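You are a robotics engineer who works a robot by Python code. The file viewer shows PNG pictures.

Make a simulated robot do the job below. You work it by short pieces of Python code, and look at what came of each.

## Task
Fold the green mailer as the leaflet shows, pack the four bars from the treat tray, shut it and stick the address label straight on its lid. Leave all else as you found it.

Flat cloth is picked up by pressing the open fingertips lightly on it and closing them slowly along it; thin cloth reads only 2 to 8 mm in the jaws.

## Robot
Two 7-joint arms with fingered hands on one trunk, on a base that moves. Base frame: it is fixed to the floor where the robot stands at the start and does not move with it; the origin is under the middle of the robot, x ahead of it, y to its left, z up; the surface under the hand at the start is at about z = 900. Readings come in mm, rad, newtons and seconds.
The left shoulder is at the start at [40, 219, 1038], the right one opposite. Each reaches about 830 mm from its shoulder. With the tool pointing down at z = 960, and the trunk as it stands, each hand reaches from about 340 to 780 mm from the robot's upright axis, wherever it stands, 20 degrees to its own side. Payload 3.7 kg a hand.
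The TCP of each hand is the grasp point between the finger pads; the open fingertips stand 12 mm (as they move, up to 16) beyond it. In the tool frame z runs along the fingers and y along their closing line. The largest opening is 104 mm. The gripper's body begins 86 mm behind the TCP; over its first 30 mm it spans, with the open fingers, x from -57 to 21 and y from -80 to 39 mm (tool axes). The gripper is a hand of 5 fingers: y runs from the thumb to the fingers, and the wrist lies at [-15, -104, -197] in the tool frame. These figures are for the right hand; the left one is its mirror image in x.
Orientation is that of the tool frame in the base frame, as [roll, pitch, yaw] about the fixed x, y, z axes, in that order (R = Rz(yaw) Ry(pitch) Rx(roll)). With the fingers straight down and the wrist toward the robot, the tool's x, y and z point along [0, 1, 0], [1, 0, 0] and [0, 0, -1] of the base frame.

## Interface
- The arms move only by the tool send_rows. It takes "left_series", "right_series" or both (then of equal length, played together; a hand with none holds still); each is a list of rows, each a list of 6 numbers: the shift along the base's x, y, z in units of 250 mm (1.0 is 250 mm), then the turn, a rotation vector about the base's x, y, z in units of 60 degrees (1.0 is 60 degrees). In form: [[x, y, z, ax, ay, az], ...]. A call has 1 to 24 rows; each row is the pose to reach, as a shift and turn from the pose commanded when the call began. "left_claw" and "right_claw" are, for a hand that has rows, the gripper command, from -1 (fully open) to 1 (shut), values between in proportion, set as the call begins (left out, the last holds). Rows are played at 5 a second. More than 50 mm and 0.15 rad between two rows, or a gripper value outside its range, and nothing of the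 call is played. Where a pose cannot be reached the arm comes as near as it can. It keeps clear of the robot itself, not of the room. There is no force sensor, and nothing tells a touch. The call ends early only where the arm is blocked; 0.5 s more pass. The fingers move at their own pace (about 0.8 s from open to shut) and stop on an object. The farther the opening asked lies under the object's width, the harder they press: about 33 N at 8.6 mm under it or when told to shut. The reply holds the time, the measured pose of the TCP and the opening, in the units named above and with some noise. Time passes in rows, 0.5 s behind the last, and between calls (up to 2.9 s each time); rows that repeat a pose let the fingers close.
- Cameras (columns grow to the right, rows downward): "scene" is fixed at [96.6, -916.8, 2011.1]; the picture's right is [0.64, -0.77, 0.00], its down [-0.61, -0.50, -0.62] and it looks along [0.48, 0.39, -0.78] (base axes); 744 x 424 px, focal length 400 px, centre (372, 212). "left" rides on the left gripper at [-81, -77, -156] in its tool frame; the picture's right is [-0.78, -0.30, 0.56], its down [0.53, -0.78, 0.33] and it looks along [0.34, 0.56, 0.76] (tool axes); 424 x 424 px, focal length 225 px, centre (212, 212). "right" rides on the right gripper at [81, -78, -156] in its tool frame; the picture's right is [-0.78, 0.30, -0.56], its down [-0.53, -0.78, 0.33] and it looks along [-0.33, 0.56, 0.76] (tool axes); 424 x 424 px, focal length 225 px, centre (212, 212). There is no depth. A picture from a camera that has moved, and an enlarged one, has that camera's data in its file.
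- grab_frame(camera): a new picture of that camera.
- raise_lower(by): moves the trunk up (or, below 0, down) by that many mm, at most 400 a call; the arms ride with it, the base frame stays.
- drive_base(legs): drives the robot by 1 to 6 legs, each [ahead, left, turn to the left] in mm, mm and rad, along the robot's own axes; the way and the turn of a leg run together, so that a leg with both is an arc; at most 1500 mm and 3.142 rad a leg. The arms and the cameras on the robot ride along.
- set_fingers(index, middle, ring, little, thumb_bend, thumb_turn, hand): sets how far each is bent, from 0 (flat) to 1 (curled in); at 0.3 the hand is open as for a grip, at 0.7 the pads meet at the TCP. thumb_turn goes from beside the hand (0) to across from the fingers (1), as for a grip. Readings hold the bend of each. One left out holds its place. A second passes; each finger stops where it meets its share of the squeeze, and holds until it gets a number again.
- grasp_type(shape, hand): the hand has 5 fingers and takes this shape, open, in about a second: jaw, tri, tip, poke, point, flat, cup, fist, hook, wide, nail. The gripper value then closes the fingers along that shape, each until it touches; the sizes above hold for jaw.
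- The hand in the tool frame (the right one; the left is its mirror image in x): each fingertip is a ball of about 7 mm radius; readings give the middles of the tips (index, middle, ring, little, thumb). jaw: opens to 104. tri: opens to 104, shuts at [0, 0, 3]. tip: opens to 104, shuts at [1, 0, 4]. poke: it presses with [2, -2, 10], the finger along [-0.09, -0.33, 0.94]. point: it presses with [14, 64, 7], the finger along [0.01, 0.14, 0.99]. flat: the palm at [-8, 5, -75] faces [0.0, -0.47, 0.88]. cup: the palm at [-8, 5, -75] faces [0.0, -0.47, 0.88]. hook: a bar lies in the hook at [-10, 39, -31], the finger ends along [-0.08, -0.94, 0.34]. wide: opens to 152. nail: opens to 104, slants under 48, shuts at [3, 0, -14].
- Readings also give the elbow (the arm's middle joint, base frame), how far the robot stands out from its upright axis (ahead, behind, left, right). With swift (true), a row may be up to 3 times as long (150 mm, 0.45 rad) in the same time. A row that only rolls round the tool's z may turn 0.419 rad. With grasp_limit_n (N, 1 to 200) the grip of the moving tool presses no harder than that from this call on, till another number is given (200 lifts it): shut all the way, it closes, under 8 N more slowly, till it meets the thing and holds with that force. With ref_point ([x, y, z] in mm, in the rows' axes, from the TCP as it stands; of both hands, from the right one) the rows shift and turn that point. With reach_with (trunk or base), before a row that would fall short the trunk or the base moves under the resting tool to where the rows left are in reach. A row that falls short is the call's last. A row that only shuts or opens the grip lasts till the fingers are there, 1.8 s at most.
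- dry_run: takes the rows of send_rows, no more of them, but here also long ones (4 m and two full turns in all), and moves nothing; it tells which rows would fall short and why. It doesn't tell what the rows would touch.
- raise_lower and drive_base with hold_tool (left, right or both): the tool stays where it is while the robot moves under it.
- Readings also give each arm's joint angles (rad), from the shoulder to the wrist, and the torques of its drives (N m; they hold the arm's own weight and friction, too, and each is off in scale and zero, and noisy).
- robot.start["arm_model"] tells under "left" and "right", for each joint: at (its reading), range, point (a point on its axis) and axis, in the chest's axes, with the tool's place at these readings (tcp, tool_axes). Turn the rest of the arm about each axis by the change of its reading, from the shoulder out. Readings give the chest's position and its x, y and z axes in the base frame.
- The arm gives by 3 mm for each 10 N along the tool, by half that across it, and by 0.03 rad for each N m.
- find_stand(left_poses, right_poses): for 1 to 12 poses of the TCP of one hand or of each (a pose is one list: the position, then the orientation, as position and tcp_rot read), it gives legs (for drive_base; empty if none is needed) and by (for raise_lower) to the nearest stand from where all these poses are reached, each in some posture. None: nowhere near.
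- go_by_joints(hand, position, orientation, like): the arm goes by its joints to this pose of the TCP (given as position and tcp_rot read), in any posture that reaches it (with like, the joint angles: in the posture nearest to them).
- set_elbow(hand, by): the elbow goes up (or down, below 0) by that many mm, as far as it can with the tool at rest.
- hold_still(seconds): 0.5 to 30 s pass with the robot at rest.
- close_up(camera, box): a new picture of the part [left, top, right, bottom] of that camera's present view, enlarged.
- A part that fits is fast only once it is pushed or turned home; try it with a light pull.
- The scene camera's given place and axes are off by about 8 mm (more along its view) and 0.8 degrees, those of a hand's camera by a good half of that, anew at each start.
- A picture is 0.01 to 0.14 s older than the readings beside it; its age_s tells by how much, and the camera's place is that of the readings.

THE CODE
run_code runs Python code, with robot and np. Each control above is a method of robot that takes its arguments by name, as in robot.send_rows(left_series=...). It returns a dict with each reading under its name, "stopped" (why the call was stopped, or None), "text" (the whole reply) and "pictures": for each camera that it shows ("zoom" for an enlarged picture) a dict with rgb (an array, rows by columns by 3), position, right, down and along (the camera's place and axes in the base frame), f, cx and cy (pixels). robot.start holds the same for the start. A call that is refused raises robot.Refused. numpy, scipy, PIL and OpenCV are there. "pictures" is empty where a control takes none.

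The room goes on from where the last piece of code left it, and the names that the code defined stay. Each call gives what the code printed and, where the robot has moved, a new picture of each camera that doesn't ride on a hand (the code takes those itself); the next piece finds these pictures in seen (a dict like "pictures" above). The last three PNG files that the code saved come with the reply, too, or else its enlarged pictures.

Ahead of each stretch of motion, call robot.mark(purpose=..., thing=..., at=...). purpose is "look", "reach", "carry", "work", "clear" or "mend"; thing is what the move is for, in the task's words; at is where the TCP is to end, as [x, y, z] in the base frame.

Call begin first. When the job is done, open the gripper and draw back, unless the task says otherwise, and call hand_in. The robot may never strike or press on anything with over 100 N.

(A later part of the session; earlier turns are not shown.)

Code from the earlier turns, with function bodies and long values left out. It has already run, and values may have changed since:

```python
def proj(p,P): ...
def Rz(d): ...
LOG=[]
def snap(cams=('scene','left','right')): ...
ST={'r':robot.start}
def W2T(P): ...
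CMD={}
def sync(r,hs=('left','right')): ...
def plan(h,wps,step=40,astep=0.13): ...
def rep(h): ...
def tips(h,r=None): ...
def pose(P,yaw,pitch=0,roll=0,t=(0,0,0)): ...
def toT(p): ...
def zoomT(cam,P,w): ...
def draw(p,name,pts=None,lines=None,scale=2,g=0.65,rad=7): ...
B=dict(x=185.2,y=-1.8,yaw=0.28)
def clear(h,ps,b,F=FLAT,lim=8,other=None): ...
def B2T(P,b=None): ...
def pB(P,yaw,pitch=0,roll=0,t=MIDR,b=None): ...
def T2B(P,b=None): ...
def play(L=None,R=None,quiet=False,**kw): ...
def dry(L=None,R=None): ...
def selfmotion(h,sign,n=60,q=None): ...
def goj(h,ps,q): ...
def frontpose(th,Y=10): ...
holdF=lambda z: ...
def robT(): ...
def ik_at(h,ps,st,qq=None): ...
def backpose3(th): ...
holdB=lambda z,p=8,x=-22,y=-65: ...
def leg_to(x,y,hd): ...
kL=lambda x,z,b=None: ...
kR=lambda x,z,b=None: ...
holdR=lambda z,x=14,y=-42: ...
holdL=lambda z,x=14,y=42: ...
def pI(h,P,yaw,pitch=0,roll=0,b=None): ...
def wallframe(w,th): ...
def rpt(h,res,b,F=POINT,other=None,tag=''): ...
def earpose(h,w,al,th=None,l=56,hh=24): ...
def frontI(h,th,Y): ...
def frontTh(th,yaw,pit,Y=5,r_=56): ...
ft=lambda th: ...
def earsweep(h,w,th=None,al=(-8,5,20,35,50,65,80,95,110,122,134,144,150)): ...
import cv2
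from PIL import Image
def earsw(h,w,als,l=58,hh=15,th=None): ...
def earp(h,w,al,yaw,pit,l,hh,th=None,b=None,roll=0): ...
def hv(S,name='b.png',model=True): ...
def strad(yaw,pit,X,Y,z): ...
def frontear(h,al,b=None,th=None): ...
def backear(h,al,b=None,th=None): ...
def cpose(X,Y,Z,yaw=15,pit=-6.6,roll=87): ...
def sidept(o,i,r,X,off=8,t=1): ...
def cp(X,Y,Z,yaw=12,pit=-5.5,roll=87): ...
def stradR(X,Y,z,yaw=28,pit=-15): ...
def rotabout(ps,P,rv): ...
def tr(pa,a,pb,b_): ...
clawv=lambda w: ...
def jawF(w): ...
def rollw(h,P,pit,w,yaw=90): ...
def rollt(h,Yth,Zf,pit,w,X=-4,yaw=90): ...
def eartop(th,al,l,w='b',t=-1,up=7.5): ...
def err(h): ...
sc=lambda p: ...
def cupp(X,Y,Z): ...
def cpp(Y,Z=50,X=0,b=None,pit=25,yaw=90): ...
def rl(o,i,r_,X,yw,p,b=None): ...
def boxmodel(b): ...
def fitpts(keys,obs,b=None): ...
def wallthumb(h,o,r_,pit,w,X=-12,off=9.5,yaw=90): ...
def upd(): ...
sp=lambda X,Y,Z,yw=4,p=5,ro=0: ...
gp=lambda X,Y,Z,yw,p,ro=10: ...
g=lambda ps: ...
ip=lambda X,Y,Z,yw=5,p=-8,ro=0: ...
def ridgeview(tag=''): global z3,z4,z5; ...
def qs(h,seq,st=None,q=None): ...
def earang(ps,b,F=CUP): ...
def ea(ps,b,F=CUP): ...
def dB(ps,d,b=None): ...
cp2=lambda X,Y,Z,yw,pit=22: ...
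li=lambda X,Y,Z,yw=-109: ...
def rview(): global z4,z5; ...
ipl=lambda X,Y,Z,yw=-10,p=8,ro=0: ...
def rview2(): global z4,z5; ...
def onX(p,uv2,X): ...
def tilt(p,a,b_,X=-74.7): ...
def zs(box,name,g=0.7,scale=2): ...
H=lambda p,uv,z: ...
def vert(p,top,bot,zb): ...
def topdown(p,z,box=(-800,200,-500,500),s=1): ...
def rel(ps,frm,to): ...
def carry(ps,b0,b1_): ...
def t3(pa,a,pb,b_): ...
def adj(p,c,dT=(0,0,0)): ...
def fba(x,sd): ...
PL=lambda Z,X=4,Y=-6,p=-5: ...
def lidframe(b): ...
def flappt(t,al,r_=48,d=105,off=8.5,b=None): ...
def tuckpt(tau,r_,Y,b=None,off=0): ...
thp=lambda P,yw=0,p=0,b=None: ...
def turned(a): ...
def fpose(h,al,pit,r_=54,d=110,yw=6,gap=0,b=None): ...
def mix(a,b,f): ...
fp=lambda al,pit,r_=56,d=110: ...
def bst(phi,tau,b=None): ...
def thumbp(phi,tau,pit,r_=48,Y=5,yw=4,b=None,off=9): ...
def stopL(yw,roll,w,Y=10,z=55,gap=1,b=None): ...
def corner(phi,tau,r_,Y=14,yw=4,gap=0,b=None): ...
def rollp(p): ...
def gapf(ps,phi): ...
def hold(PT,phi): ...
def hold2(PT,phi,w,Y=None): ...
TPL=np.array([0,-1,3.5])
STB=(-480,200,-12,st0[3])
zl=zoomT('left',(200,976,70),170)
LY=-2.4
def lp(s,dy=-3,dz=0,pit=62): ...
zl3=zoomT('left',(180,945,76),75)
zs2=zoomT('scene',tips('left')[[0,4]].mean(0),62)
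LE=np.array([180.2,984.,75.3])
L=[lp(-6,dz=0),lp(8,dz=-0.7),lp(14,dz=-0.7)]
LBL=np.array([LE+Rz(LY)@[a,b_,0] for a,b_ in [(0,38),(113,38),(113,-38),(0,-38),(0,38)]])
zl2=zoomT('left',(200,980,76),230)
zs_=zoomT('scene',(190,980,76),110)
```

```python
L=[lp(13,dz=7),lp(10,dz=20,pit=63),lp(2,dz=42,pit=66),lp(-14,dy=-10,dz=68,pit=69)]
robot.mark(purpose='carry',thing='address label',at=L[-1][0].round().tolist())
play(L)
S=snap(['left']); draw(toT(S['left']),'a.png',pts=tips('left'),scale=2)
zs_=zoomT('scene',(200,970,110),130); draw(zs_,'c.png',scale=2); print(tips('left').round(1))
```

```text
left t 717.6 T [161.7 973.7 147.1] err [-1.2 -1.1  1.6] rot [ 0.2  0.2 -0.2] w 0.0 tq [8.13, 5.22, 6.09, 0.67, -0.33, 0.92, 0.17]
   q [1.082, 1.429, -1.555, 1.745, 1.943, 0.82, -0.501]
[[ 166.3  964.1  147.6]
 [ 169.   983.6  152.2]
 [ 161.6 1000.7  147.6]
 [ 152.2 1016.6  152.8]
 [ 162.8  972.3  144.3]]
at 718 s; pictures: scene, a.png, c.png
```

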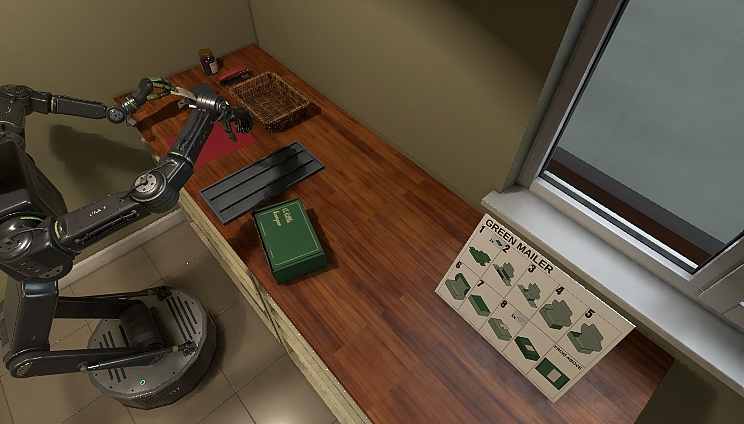

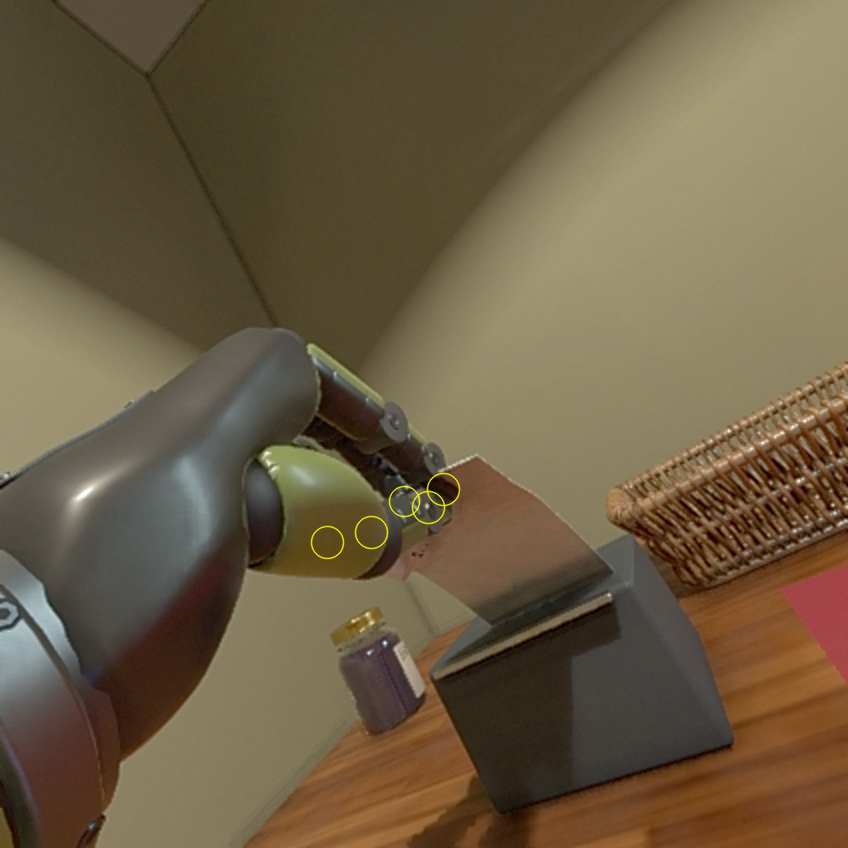

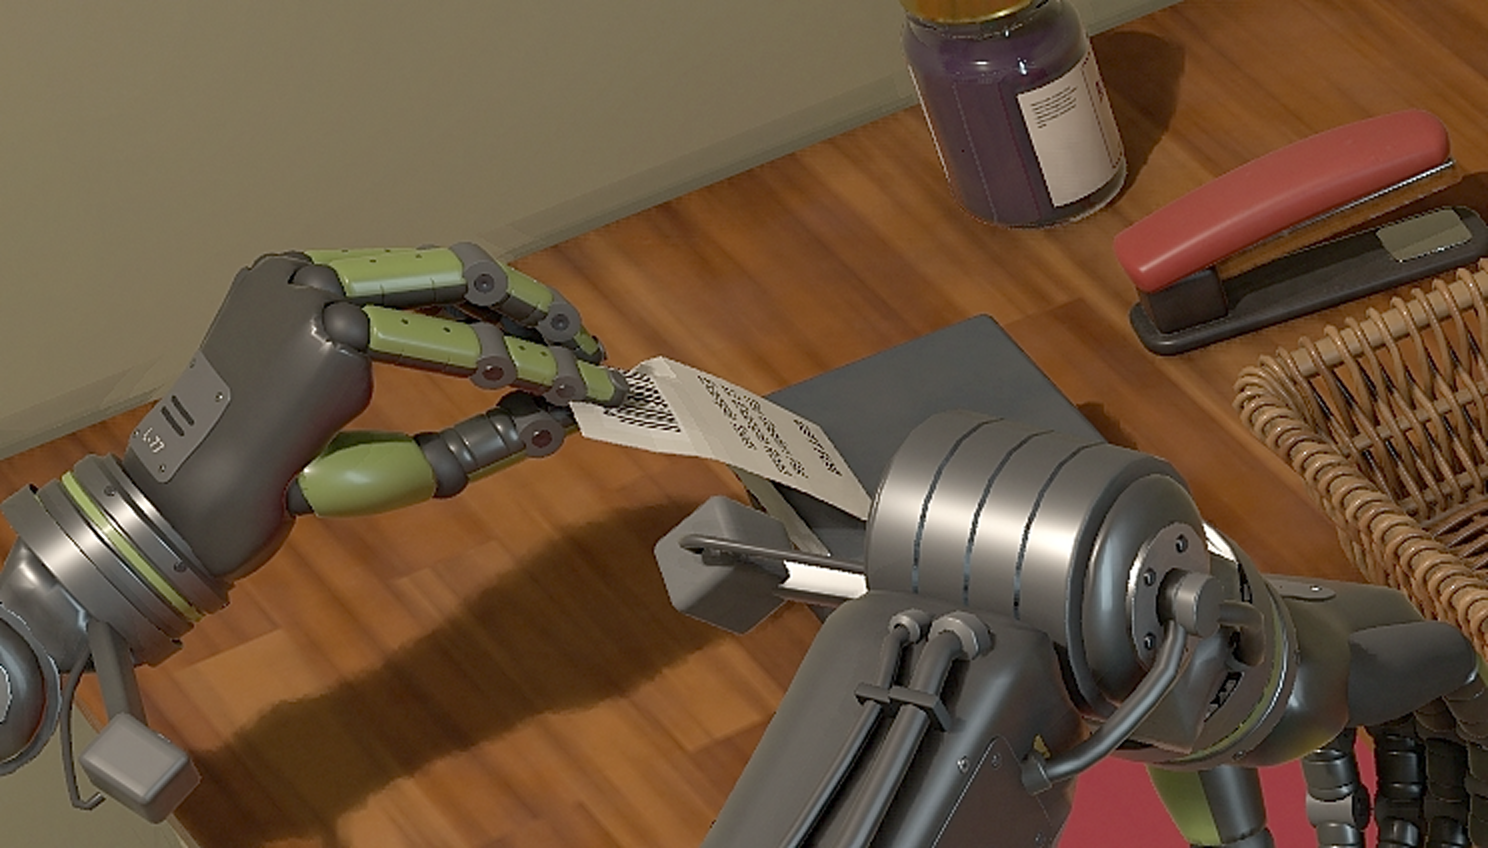

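```python
L=[lp(-24,dy=-18,dz=92,pit=70),lp(-36,dy=-35,dz=112,pit=70)]
robot.mark(purpose='carry',thing='address label',at=L[-1][0].round().tolist())
play(L)
S=snap(['left']); draw(toT(S['left']),'a.png',pts=tips('left'),scale=2)
zl4=zoomT('left',tips('left')[4]+[25,0,-25],170); draw(zl4,'b.png',scale=2,g=0.6)
zs_=zoomT('scene',(170,950,160),100); draw(zs_,'c.png',scale=2); print(tips('left').round(1))
```

```text
left t 718.4 T [137.1 948.3 190.1] err [-2.7 -2.4  0.7] rot [-0.   0.2 -0.1] w 0.0 tq [7.14, 4.46, 6.66, 0.53, -0.43, 0.9, 0.25]
   q [1.117, 1.513, -1.503, 1.939, 2.089, 0.812, -0.674]
[[141.8 938.7 190.7]
 [143.7 957.7 195.5]
 [137.  975.3 190.5]
 [127.4 991.2 195.5]
 [138.3 946.9 187.3]]
at 718 s; pictures: scene, a.png, b.png, c.png
```

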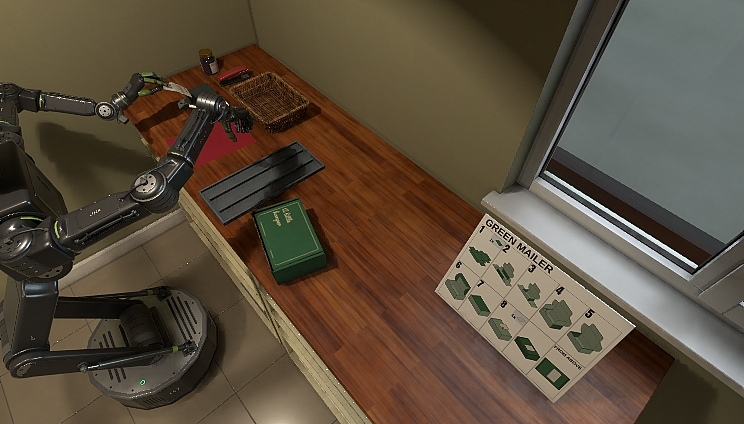

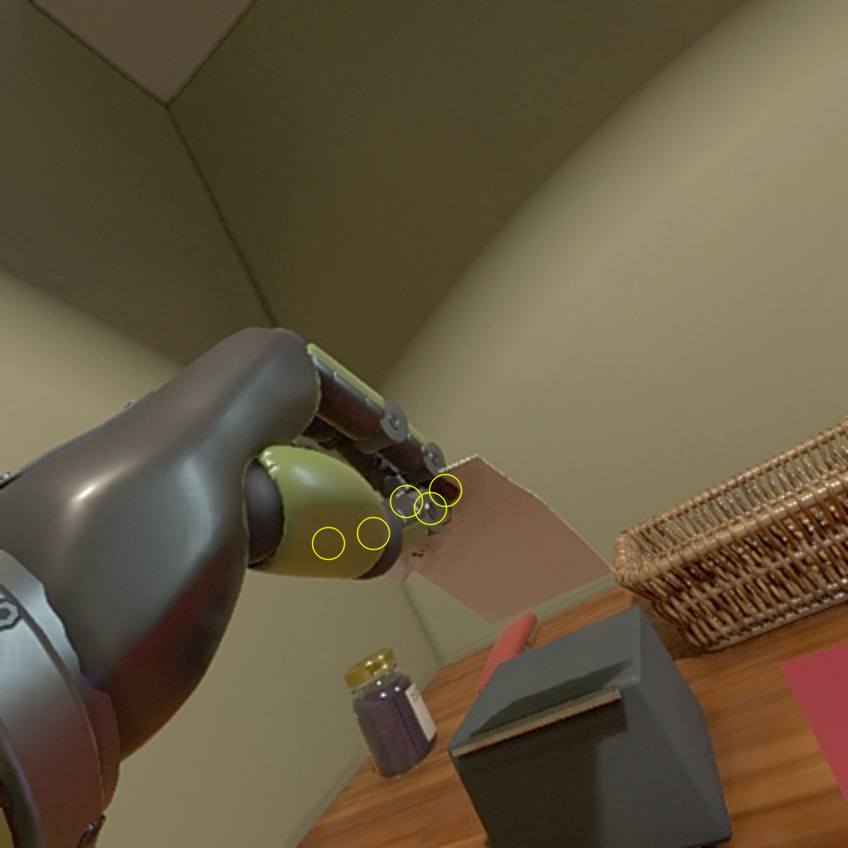

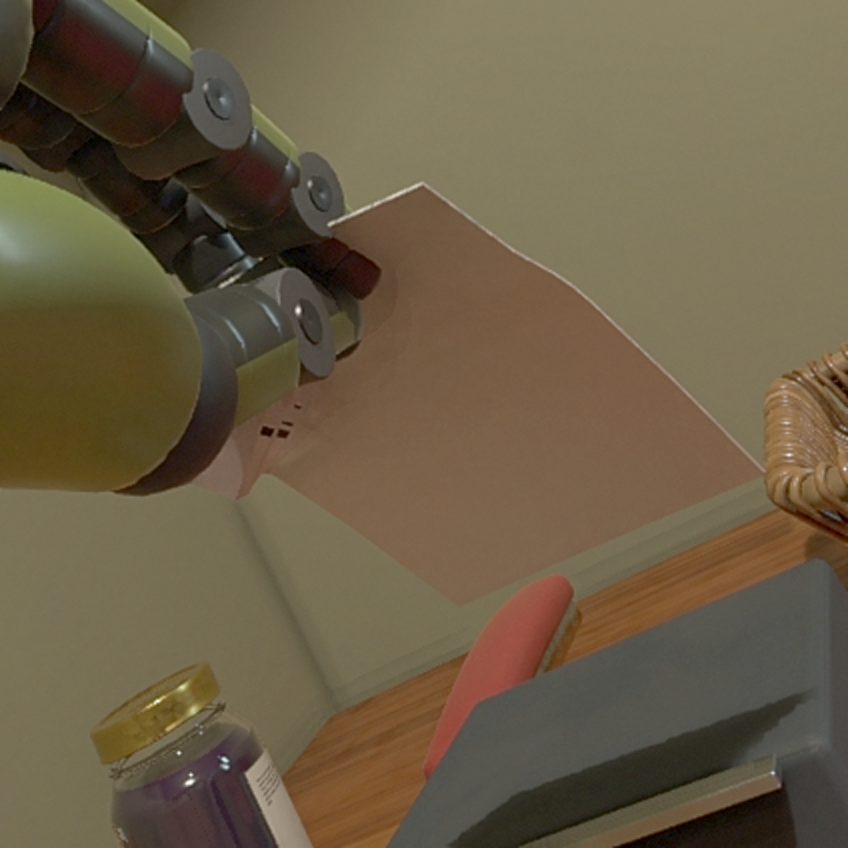

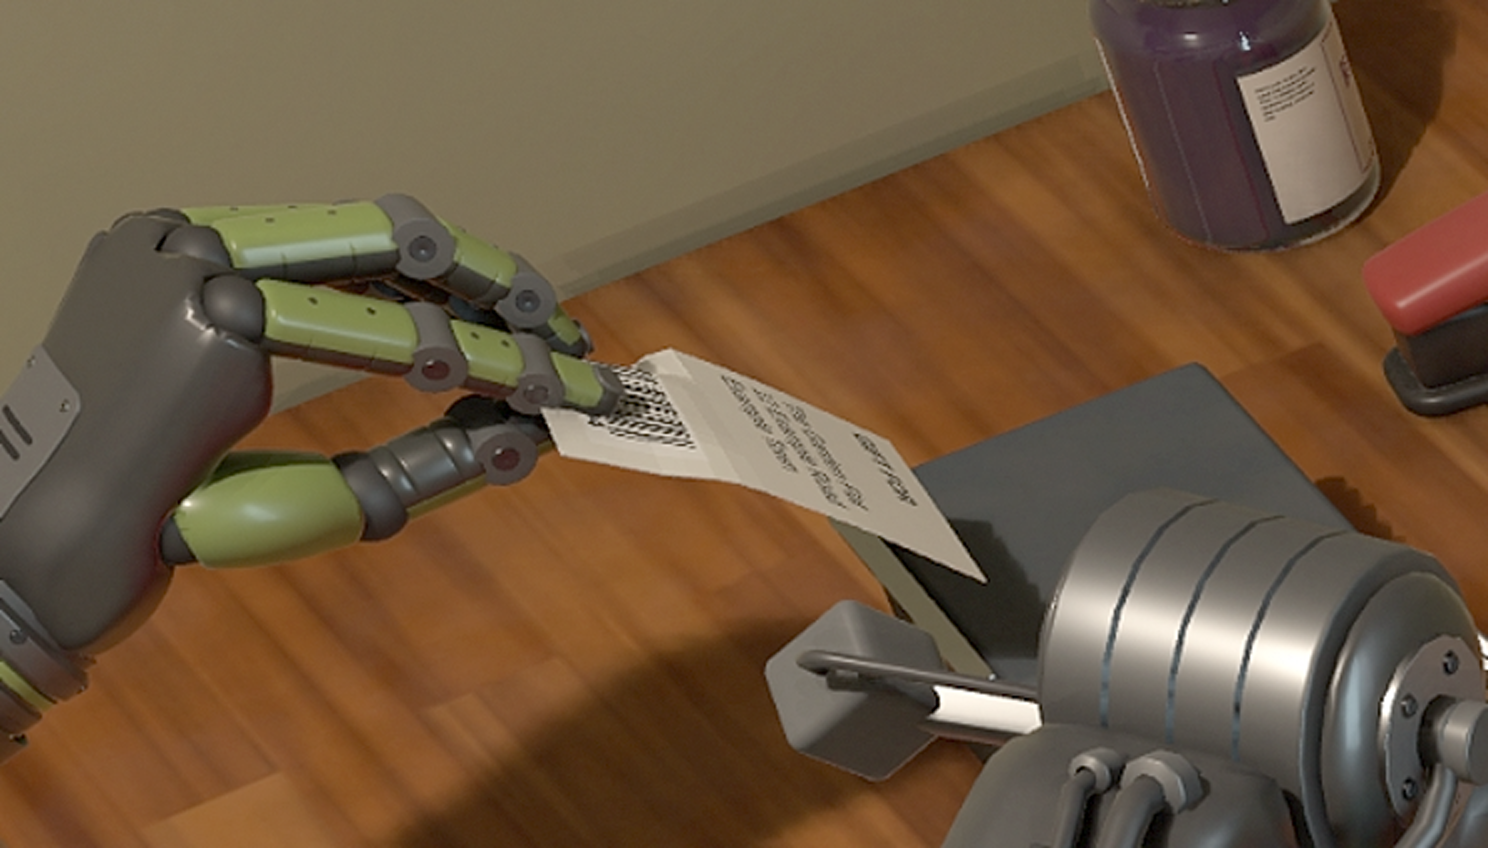

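```python
stn=robT()
PRE_P=pB((-45,-22,185),0,72,0,TPL); a=rel(PRE_P,STB,stn); print(W2T(a[0]).round())
L=plan('left',[a],step=42)
print(clear('left',a,B,jawF(0),lim=10,other=(CMD['right'],jawF(30))))
if dry(L):
    robot.mark(purpose='carry',thing='address label',at=PRE_P[0].round().tolist())
    play(L)
    print('elbow',W2T(np.array(ST['r']['left_elbow'])).round())
    if ST['ok']:
        r=robot.drive_base(legs=[leg_to(*STB[:3])]); ST['r']=r; sync(r); print(r['stopped'],np.round(robT(),1)); rep('left'); rep('right')
        S=snap(['left','right']); hv(S)
        z=zoomT('scene',(B['x'],B['y'],110),170); draw(z,'a.png',lines=list(boxmodel(B).values()),pts=np.vstack([tips('left'),tips('right')]),g=0.6)
```

```text
[115. 564. 187.]
{}
every row is in reach
left t 720.9 T [113.4 563.5 186.9] err [-1.4 -0.9 -0.1] rot [0.  0.2 0.1] w 0.0 tq [13.0, 0.52, 6.17, 2.58, -0.95, -0.01, 0.17]
   q [1.18, 0.548, -1.585, 2.026, 2.402, 1.421, -1.47]
elbow [-117.  909.  172.]
None [-479.   200.2  -12.1  279.6]
left t 723.8 T [ 75.8 123.9 187.2] err [0. 0. 0.] rot [0. 0. 0.] w 0.0 tq [13.79, 0.47, 6.29, 2.14, -0.96, 0.1, 0.13]
right t 723.8 T [151.3  45.3 204.2] err [0. 0. 0.] rot [0. 0. 0.] w 29.8 tq [19.11, -0.18, 5.57, -0.56, 0.01, 0.8, 0.01]
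at 724 s; pictures: scene, b.png, a.png
```

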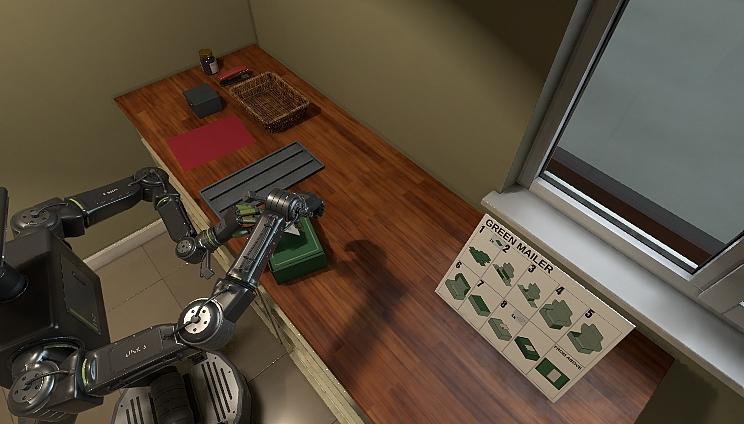

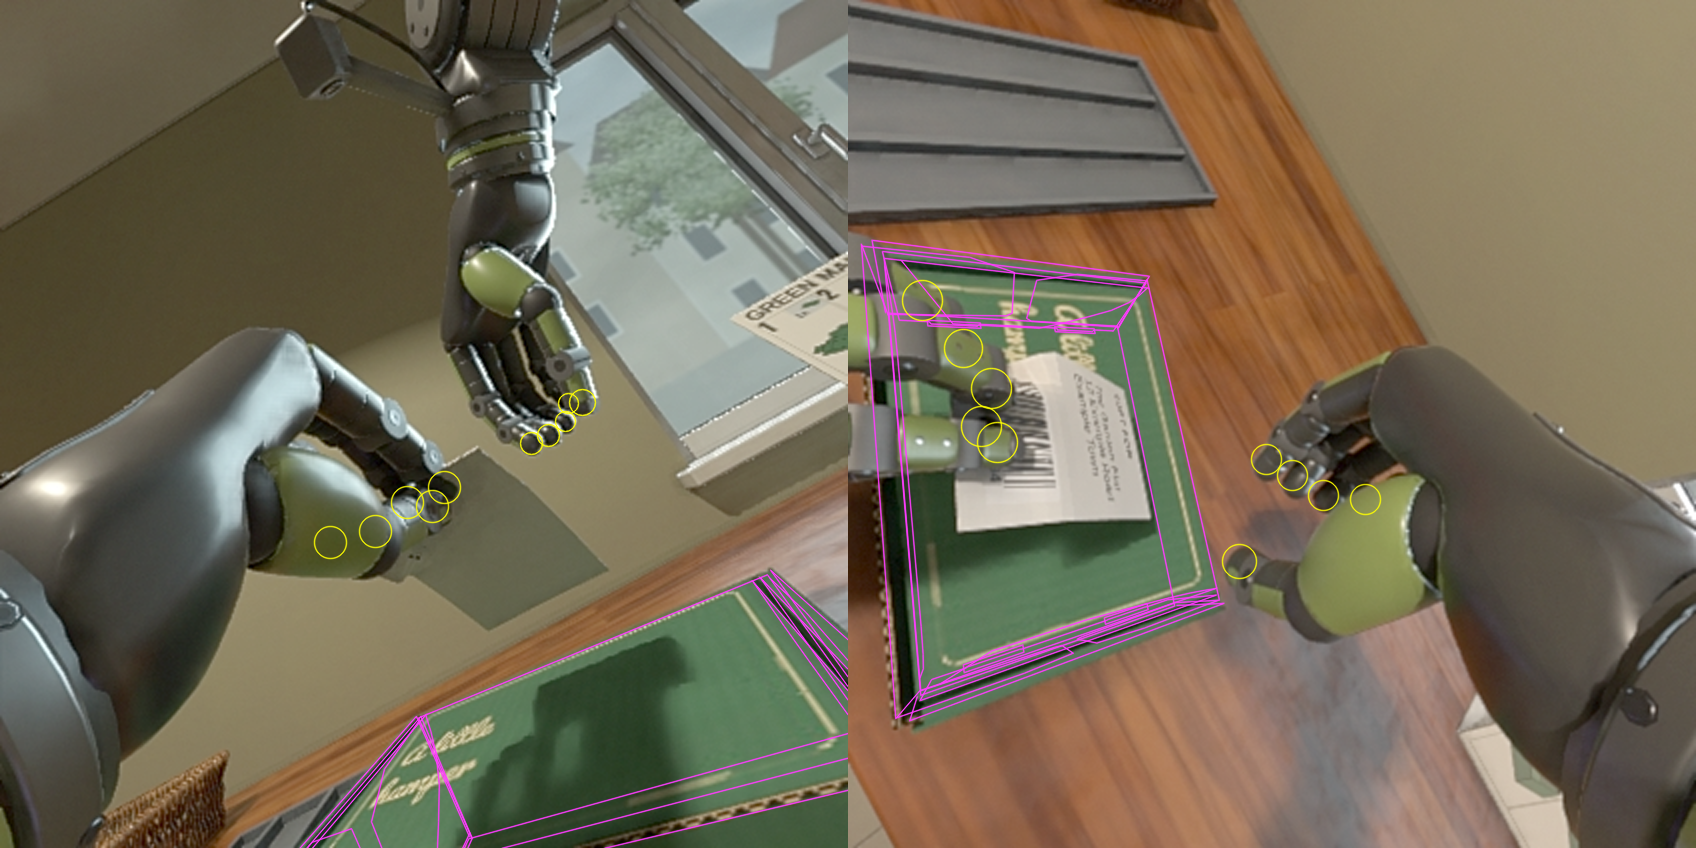

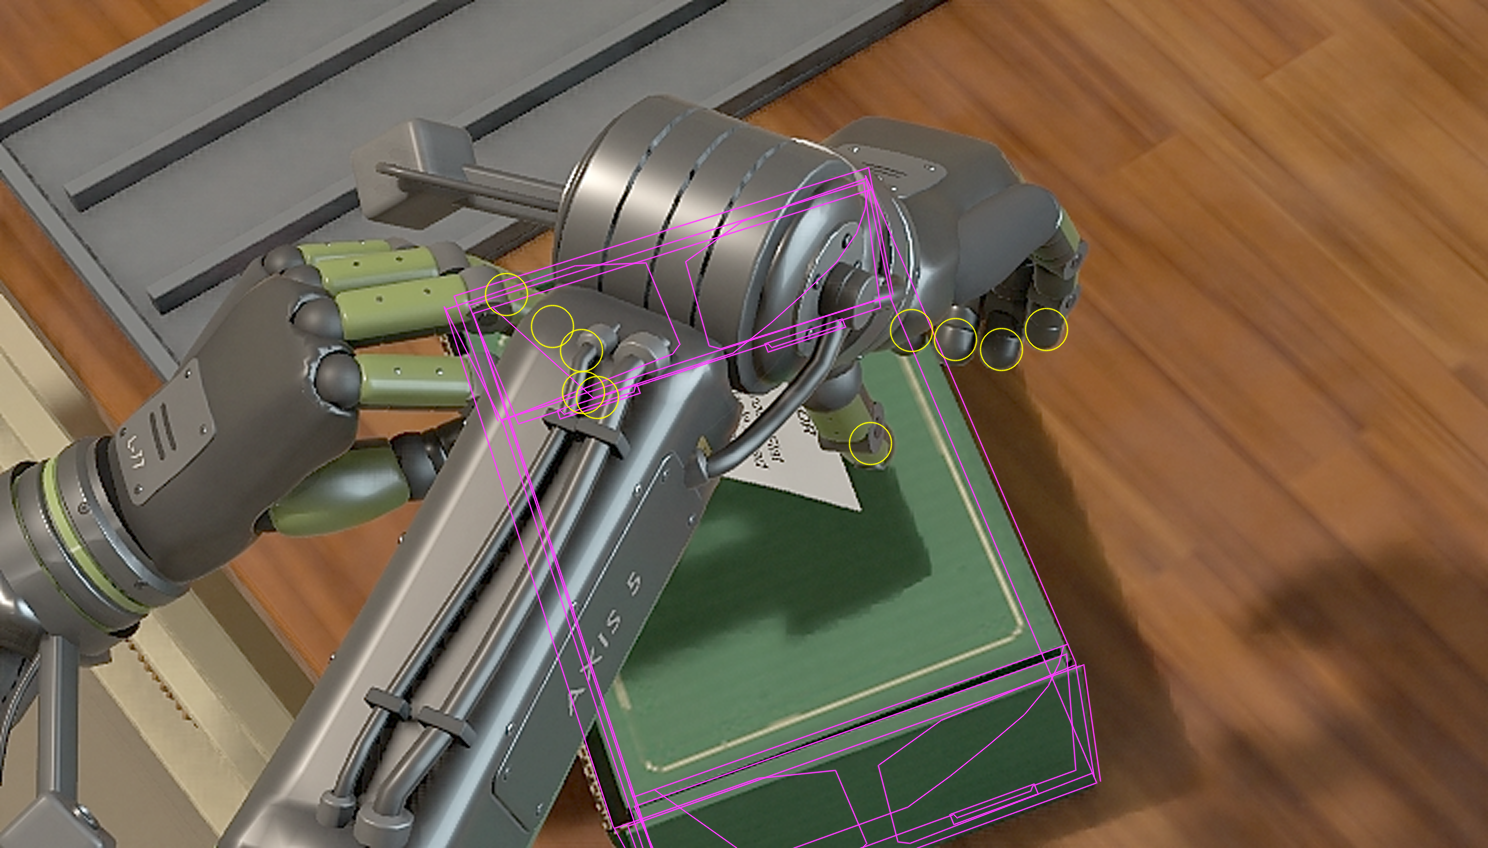

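```python
zr1=zoomT('right',B2T((0,-20,140),B),130); draw(zr1,'a.png',scale=2,g=0.7)
zl1=zoomT('left',B2T((0,-20,150),B),150); draw(zl1,'b.png',scale=2,g=0.6)
zr2=zoomT('right',B2T((0,0,80),B),260); draw(zr2,'c.png',scale=3,g=0.7);
```

```text
at 724 s; pictures: a.png, b.png, c.png
```

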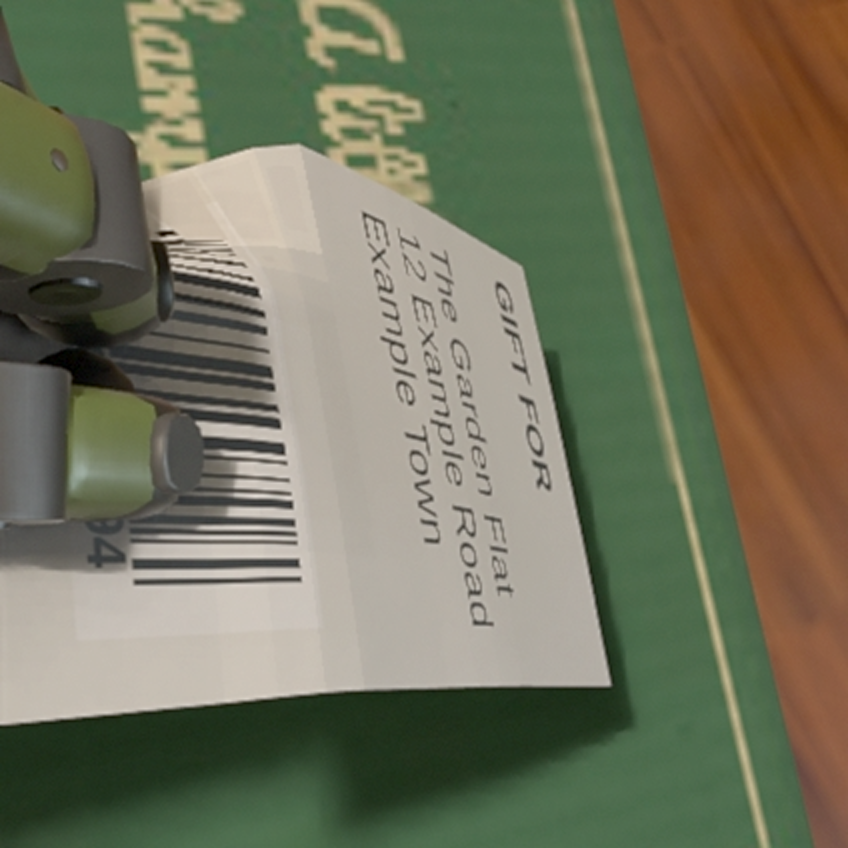

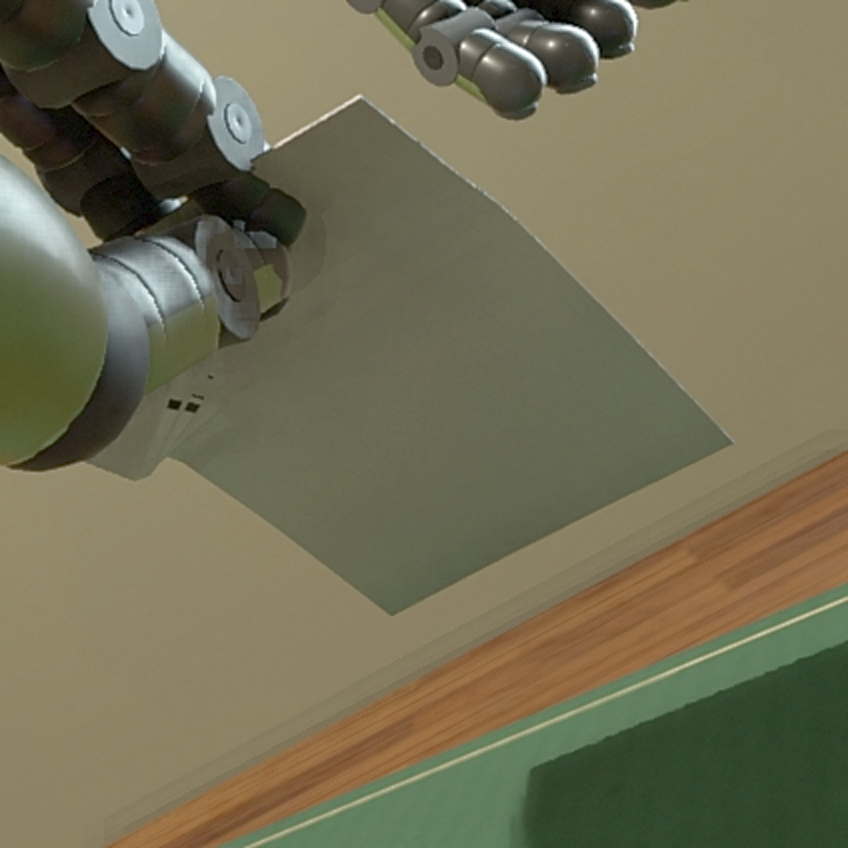

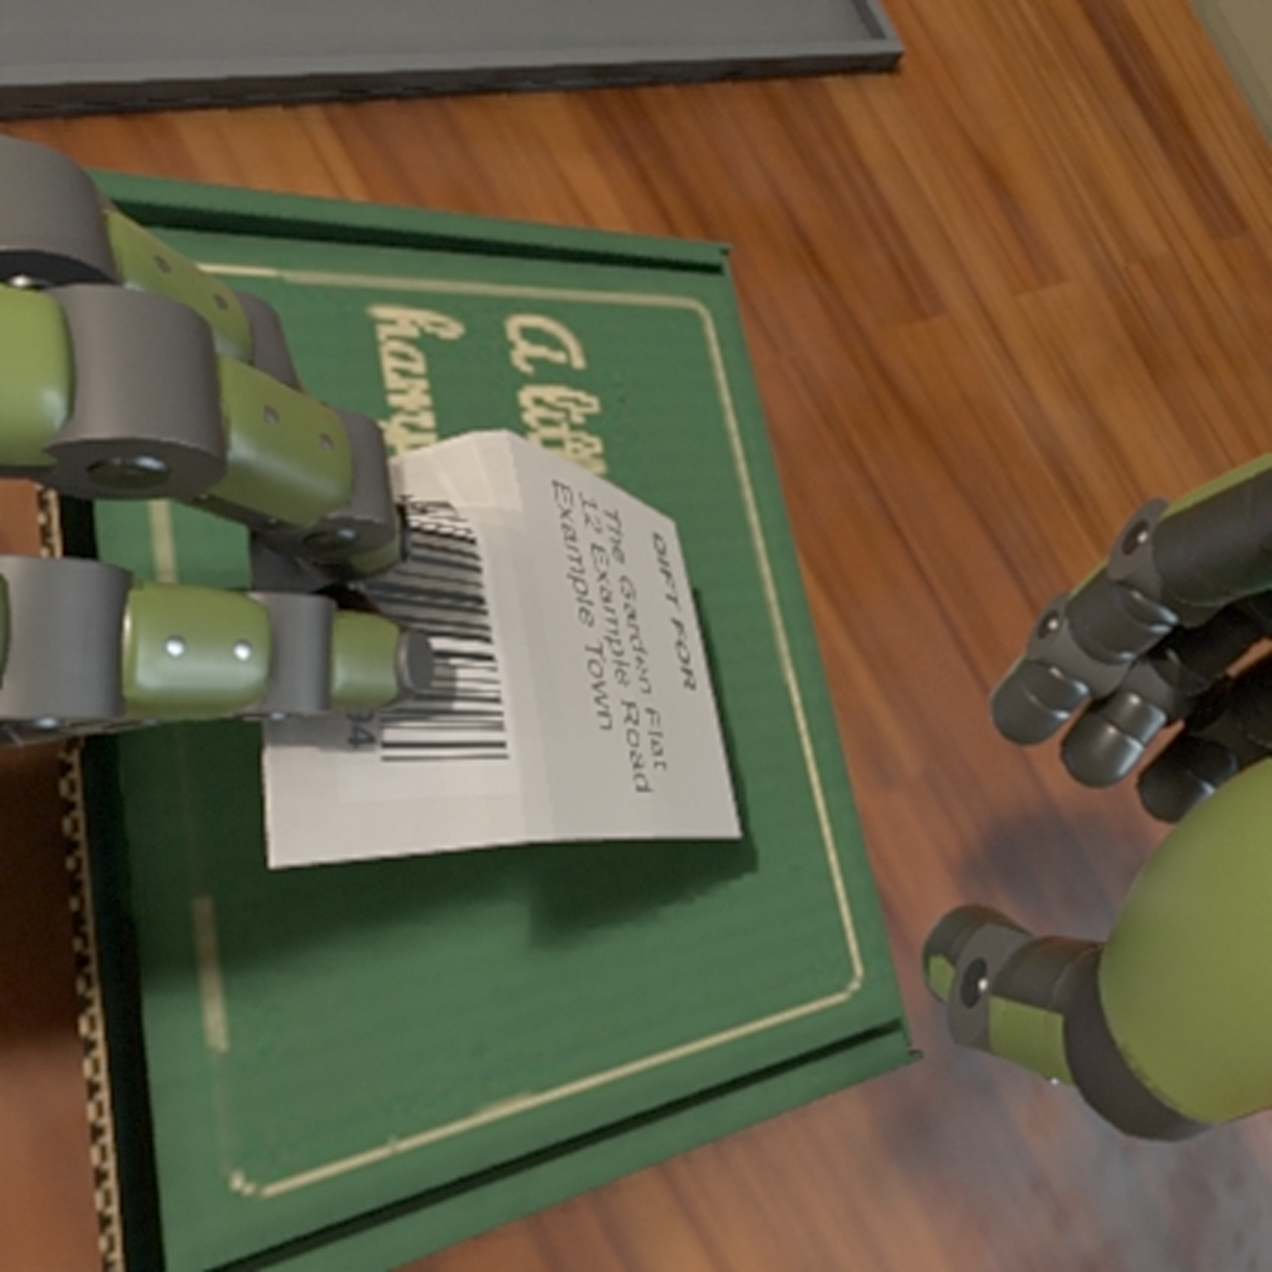

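```python
k=2/3
for nm,pa,a,b_ in [('FL',zr1,(524,266),(393,615)),('FR',zr1,(611,686),(734,442)),('NR',zr2,(270*k,868*k),(361,95)),('midL',zr1,(300,145),(170,456)),('midR',zr1,(340,692),(495,200))]:
    X,e=t3(pa,a,zl1,b_); print(nm,T2B(X,B).round(1),e)
print('scene FR',T2B(t3(zr1,(611,686),z,(862,512))[0],B).round(1))
for nm,uv in [('bord back L',(710,320)),('bord back R',(856,975)),('bord right back',(845,993)),('bord right front',(270,1191)),('bord left back',(690,301)),('bord left front',(215,269)),('hinge L',(726,272)),('hinge R',(903,1017)),('outer BL',(728,243)),('outer BR',(921,1055)),('lid FR',(165,1265)),('lid F',(98,560))]:
    print(nm,T2B(H(zr2,np.array(uv)*k,81.3),B).round(1))
for nm,uv in [('a',(569,0)),('b',(765,848))]: print(T2B(H(zr1,uv,81.3),B).round(1))
for nm,uv in [('a',(245,848)),('b',(848,597))]: print(T2B(H(zl1,uv,81.3),B).round(1))
print(T2B(tips('left'),B).round(1))
```

```text
FL [ 27.6  14.3 119.6] [1.0, 1.0]
FR [ 27.1 -61.3 122.1] [1.7, 1.7]
NR [-60.3 -59.  192.9] [1.7, 1.7]
midL [-17.9  15.8 165.1] [2.0, 2.0]
midR [-25.7 -59.5 175.1] [2.1, 2.1]
scene FR [ 25.8 -63.4 125.2]
bord back L [65.7 93.4 81.3]
bord back R [  66.6 -101.4   81.3]
bord right back [  62.5 -104.9   81.3]
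bord right front [ -61.4 -106.7   81.3]
bord left back [60.7 99.4 81.3]
bord left front [-53.9  96.   81.3]
hinge L [ 74.3 110.9  81.3]
hinge R [  77.2 -115.4   81.3]
outer BL [ 77.2 121.6  81.3]
outer BR [  79.9 -126.1   81.3]
lid FR [ -77.7 -113.2   81.3]
lid F [-79.1  24.1  81.3]
[65.1 92.7 81.3]
[ 67.5 -97.2  81.3]
[64.7 95.2 81.3]
[ 68.1 -55.5  81.3]
[[-46.  -32.2 189.1]
 [-46.1 -13.4 191.8]
 [-52.3   3.7 187.6]
 [-62.7  19.2 192.2]
 [-49.7 -24.6 184.5]]
at 724 s; pictures: none, as the robot has not moved
```

```python
c0=B2T((-1.3,-2.7,0),B); B.update(x=float(c0[0]),y=float(c0[1]),yaw=B['yaw']+0.75,b=90,lid=91.3,t=90); Bold=dict(B,x=131.5,y=130.6,yaw=-17.7)
FLp=t3(zr1,(524,266),zl1,(393,615))[0]; FRp=t3(zr1,(611,686),zl1,(734,442))[0]
def align(FLp,FRp,tgt,ps,k=1):
    a,b_=T2B(FLp,B),T2B(FRp,B); d=a-b_; m=(a+b_)/2
    yw=np.degrees(np.arctan2(-d[0],d[1])); rl=np.degrees(np.arctan2(d[2],d[1])); print('edge mid',m.round(1),'yaw',round(yw,2),'roll',round(rl,2),'len',round(np.linalg.norm(d),1))
    ps=rotabout(ps,B2T(m,B),Rz(B['yaw'])@[-rl*k,0,-yw*k]); return dB(ps,np.array(tgt)-m)
P_h=align(FLp,FRp,(55.5,-19,87),CMD['left'])
print(T2B(W2T(P_h[0]),B).round(1),clear('left',P_h,B,jawF(0),lim=30,other=(CMD['right'],jawF(30))))
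robot.mark(purpose='carry',thing='address label',at=P_h[0].round().tolist())
play([mix(CMD['left'],P_h,f) for f in (.5,.85,1)])
zr1=zoomT('right',B2T((20,-20,100),B),150); draw(zr1,'a.png',scale=2,g=0.7)
zl1=zoomT('left',B2T((20,-20,110),B),150); draw(zl1,'b.png',scale=2,g=0.6)
z=zoomT('scene',B2T((20,-20,90),B),110); draw(z,'c.png',g=0.6);
```

```text
edge mid [ 28.4 -21.2 120.8] yaw -1.14 roll -1.89 len 75.7
[-22.8 -21.5 153.3] {}
left t 724.9 T [102.3 115.9 153. ] err [ 1.   1.4 -0.3] rot [ 0.2 -0.   0.2] w 0.0 tq [13.49, -0.36, 6.61, 2.54, -1.03, 0.24, 0.18]
   q [1.145, 0.501, -1.607, 1.871, 2.346, 1.367, -1.417]
at 725 s; pictures: scene, a.png, b.png, c.png
```

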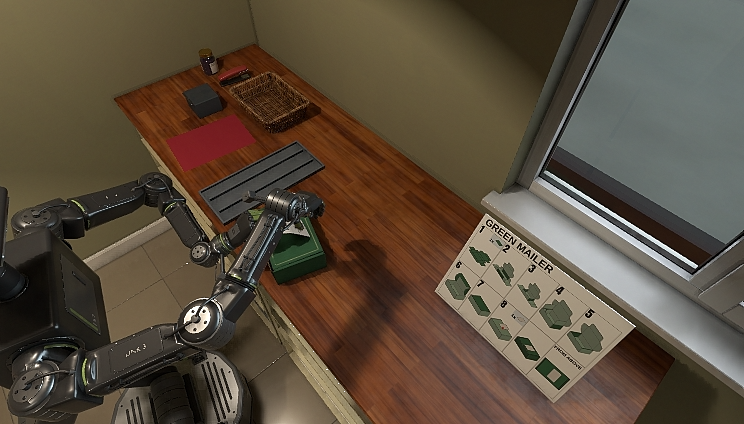

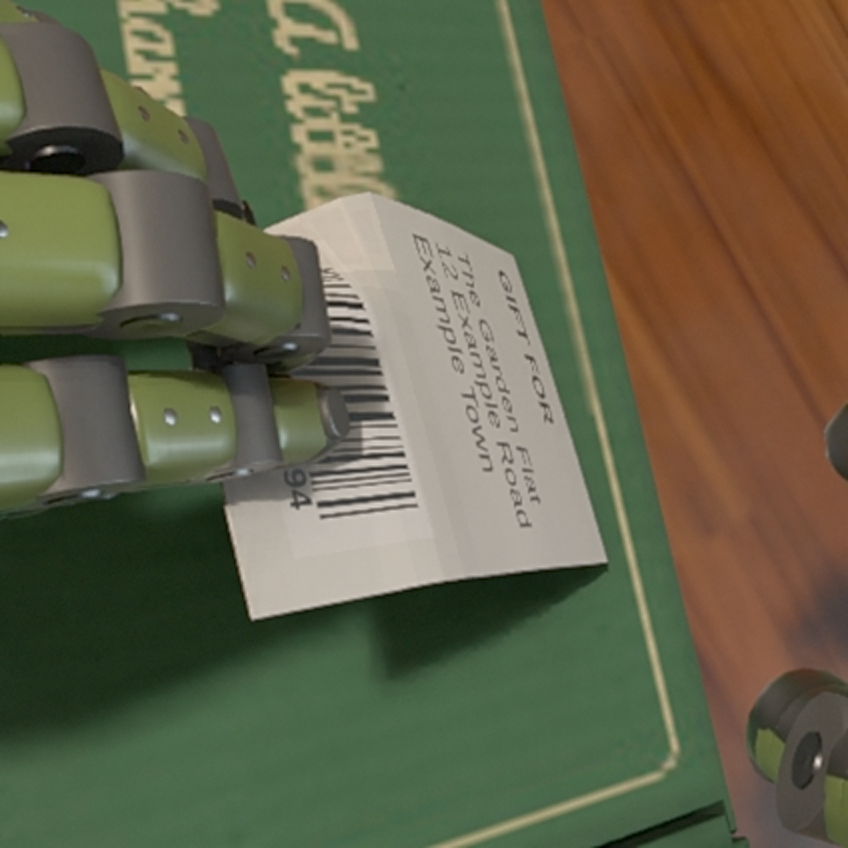

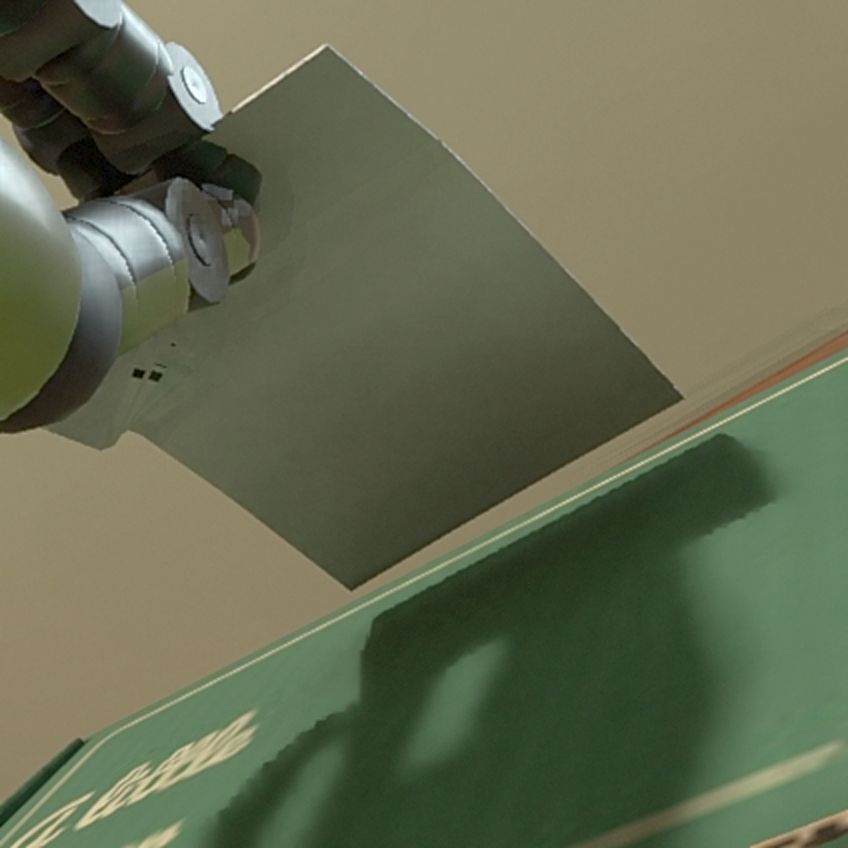

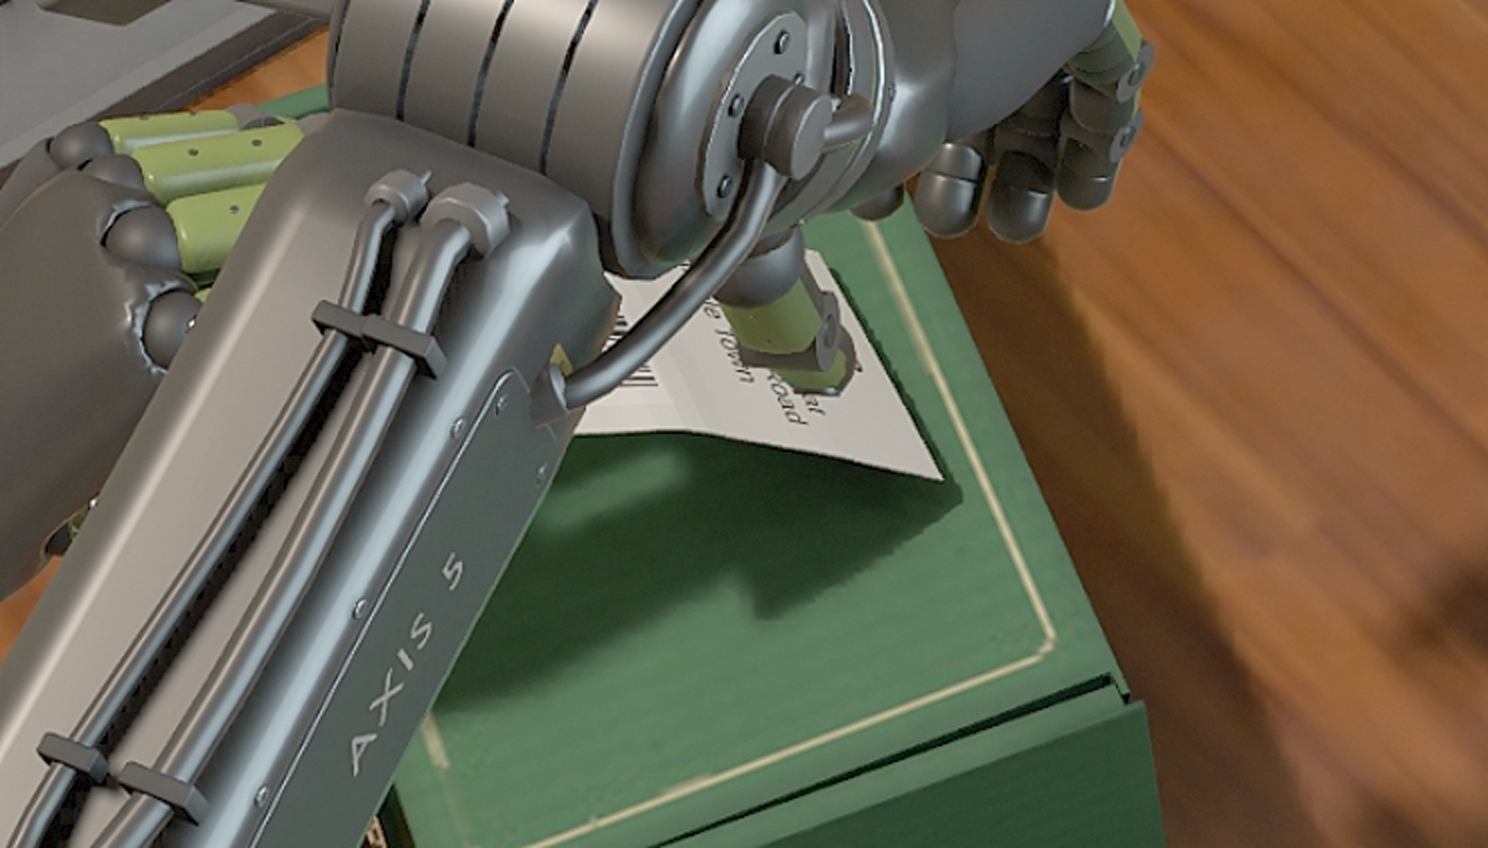

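```python
for nm,a,b_ in [('FL',(513,256),(352,589)),('FR',(607,564),(684,398)),('NR',(252,620),(327,44))]:
    X,e=t3(zr1,a,zl1,b_); print(nm,T2B(X,B).round(1),e)
for nm,a,b_ in [('FL',(513,256),(817,250)),('FR',(607,564),(944,481)),('corner',(674,762),(1050,645))]:
    X,e=t3(zr1,a,z,b_); print('scene+right',nm,T2B(X,B).round(1),e)
for nm,a,b_ in [('FL',(352,589),(817,250)),('FR',(684,398),(944,481))]:
    X,e=t3(zl1,a,z,b_); print('scene+left',nm,T2B(X,B).round(1),e)
def online(p,uv,X0):
    o=T2B(p['position'] if 'position' in p else p['pos'],B); q=T2B(H(p,uv,50),B); t=(X0-o[0])/(q[0]-o[0]); return (o+t*(q-o)).round(1)
print([T2B(H(zr1,uv,80.8),B).round(1) for uv in [(501,0),(675,750)]],[T2B(H(z,uv,80.8),B).round(1) for uv in [(872,228),(1048,630)]])
print([online(zl1,uv,67.5) for uv in [(130,730),(360,608),(697,428),(848,349)]])
```

```text
FL [51.9 21.6 87.6] [1.2, 1.2]
FR [ 56.8 -53.6  89.8] [2.1, 2.1]
NR [-29.7 -57.1 161.3] [1.8, 1.8]
scene+right FL [50.5 18.8 92.8] [0.4, 0.4]
scene+right FR [ 56.1 -55.9  93. ] [0.3, 0.3]
scene+right corner [  64.5 -101.9   84.8] [0.1, 0.1]
scene+left FL [51.4 22.8 87.9] [0.1, 0.1]
scene+left FR [ 56.8 -52.1  89.3] [0.8, 0.8]
[array([67.4, 94. , 80.8]), array([ 67.5, -99.7,  80.8])] [array([66.3, 29.4, 80.8]), array([ 65.9, -95.4,  80.8])]
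[array([67.5, 96.7, 80.5]), array([67.5, 31.5, 81.4]), array([ 67.5, -48.2,  82.6]), array([ 67.5, -78.8,  82.9])]
at 725 s; pictures: none, as the robot has not moved
```

```python
def camdir(p,uv):
    d=np.array([(uv[0]/2-p['cx'])/p['f'],(uv[1]/2-p['cy'])/p['f']]); return (d*225+212).round(1)
print(zl1.keys())
zl5=zoomT('left',B2T((20,-20,110),B),150); draw(zl5,'a.png',scale=2,g=0.6)
ims=[]
for Sx in [s for s in LOG if 'left' in s][-3:]: ims.append(cv2.resize(Sx['left']['rgb'][200:340,170:330],None,fx=4,fy=4,interpolation=cv2.INTER_CUBIC))
Sn=snap(['left']); ims.append(cv2.resize(Sn['left']['rgb'][200:340,170:330],None,fx=4,fy=4,interpolation=cv2.INTER_CUBIC))
Image.fromarray(np.vstack([np.hstack(ims[:2]),np.hstack(ims[2:])])).save('b.png')
```

```text
dict_keys(['position', 'right', 'down', 'along', 'f', 'cx', 'cy', 'age_s', 'rgb', 'cam', 'cor'])
at 725 s; pictures: a.png, b.png
```

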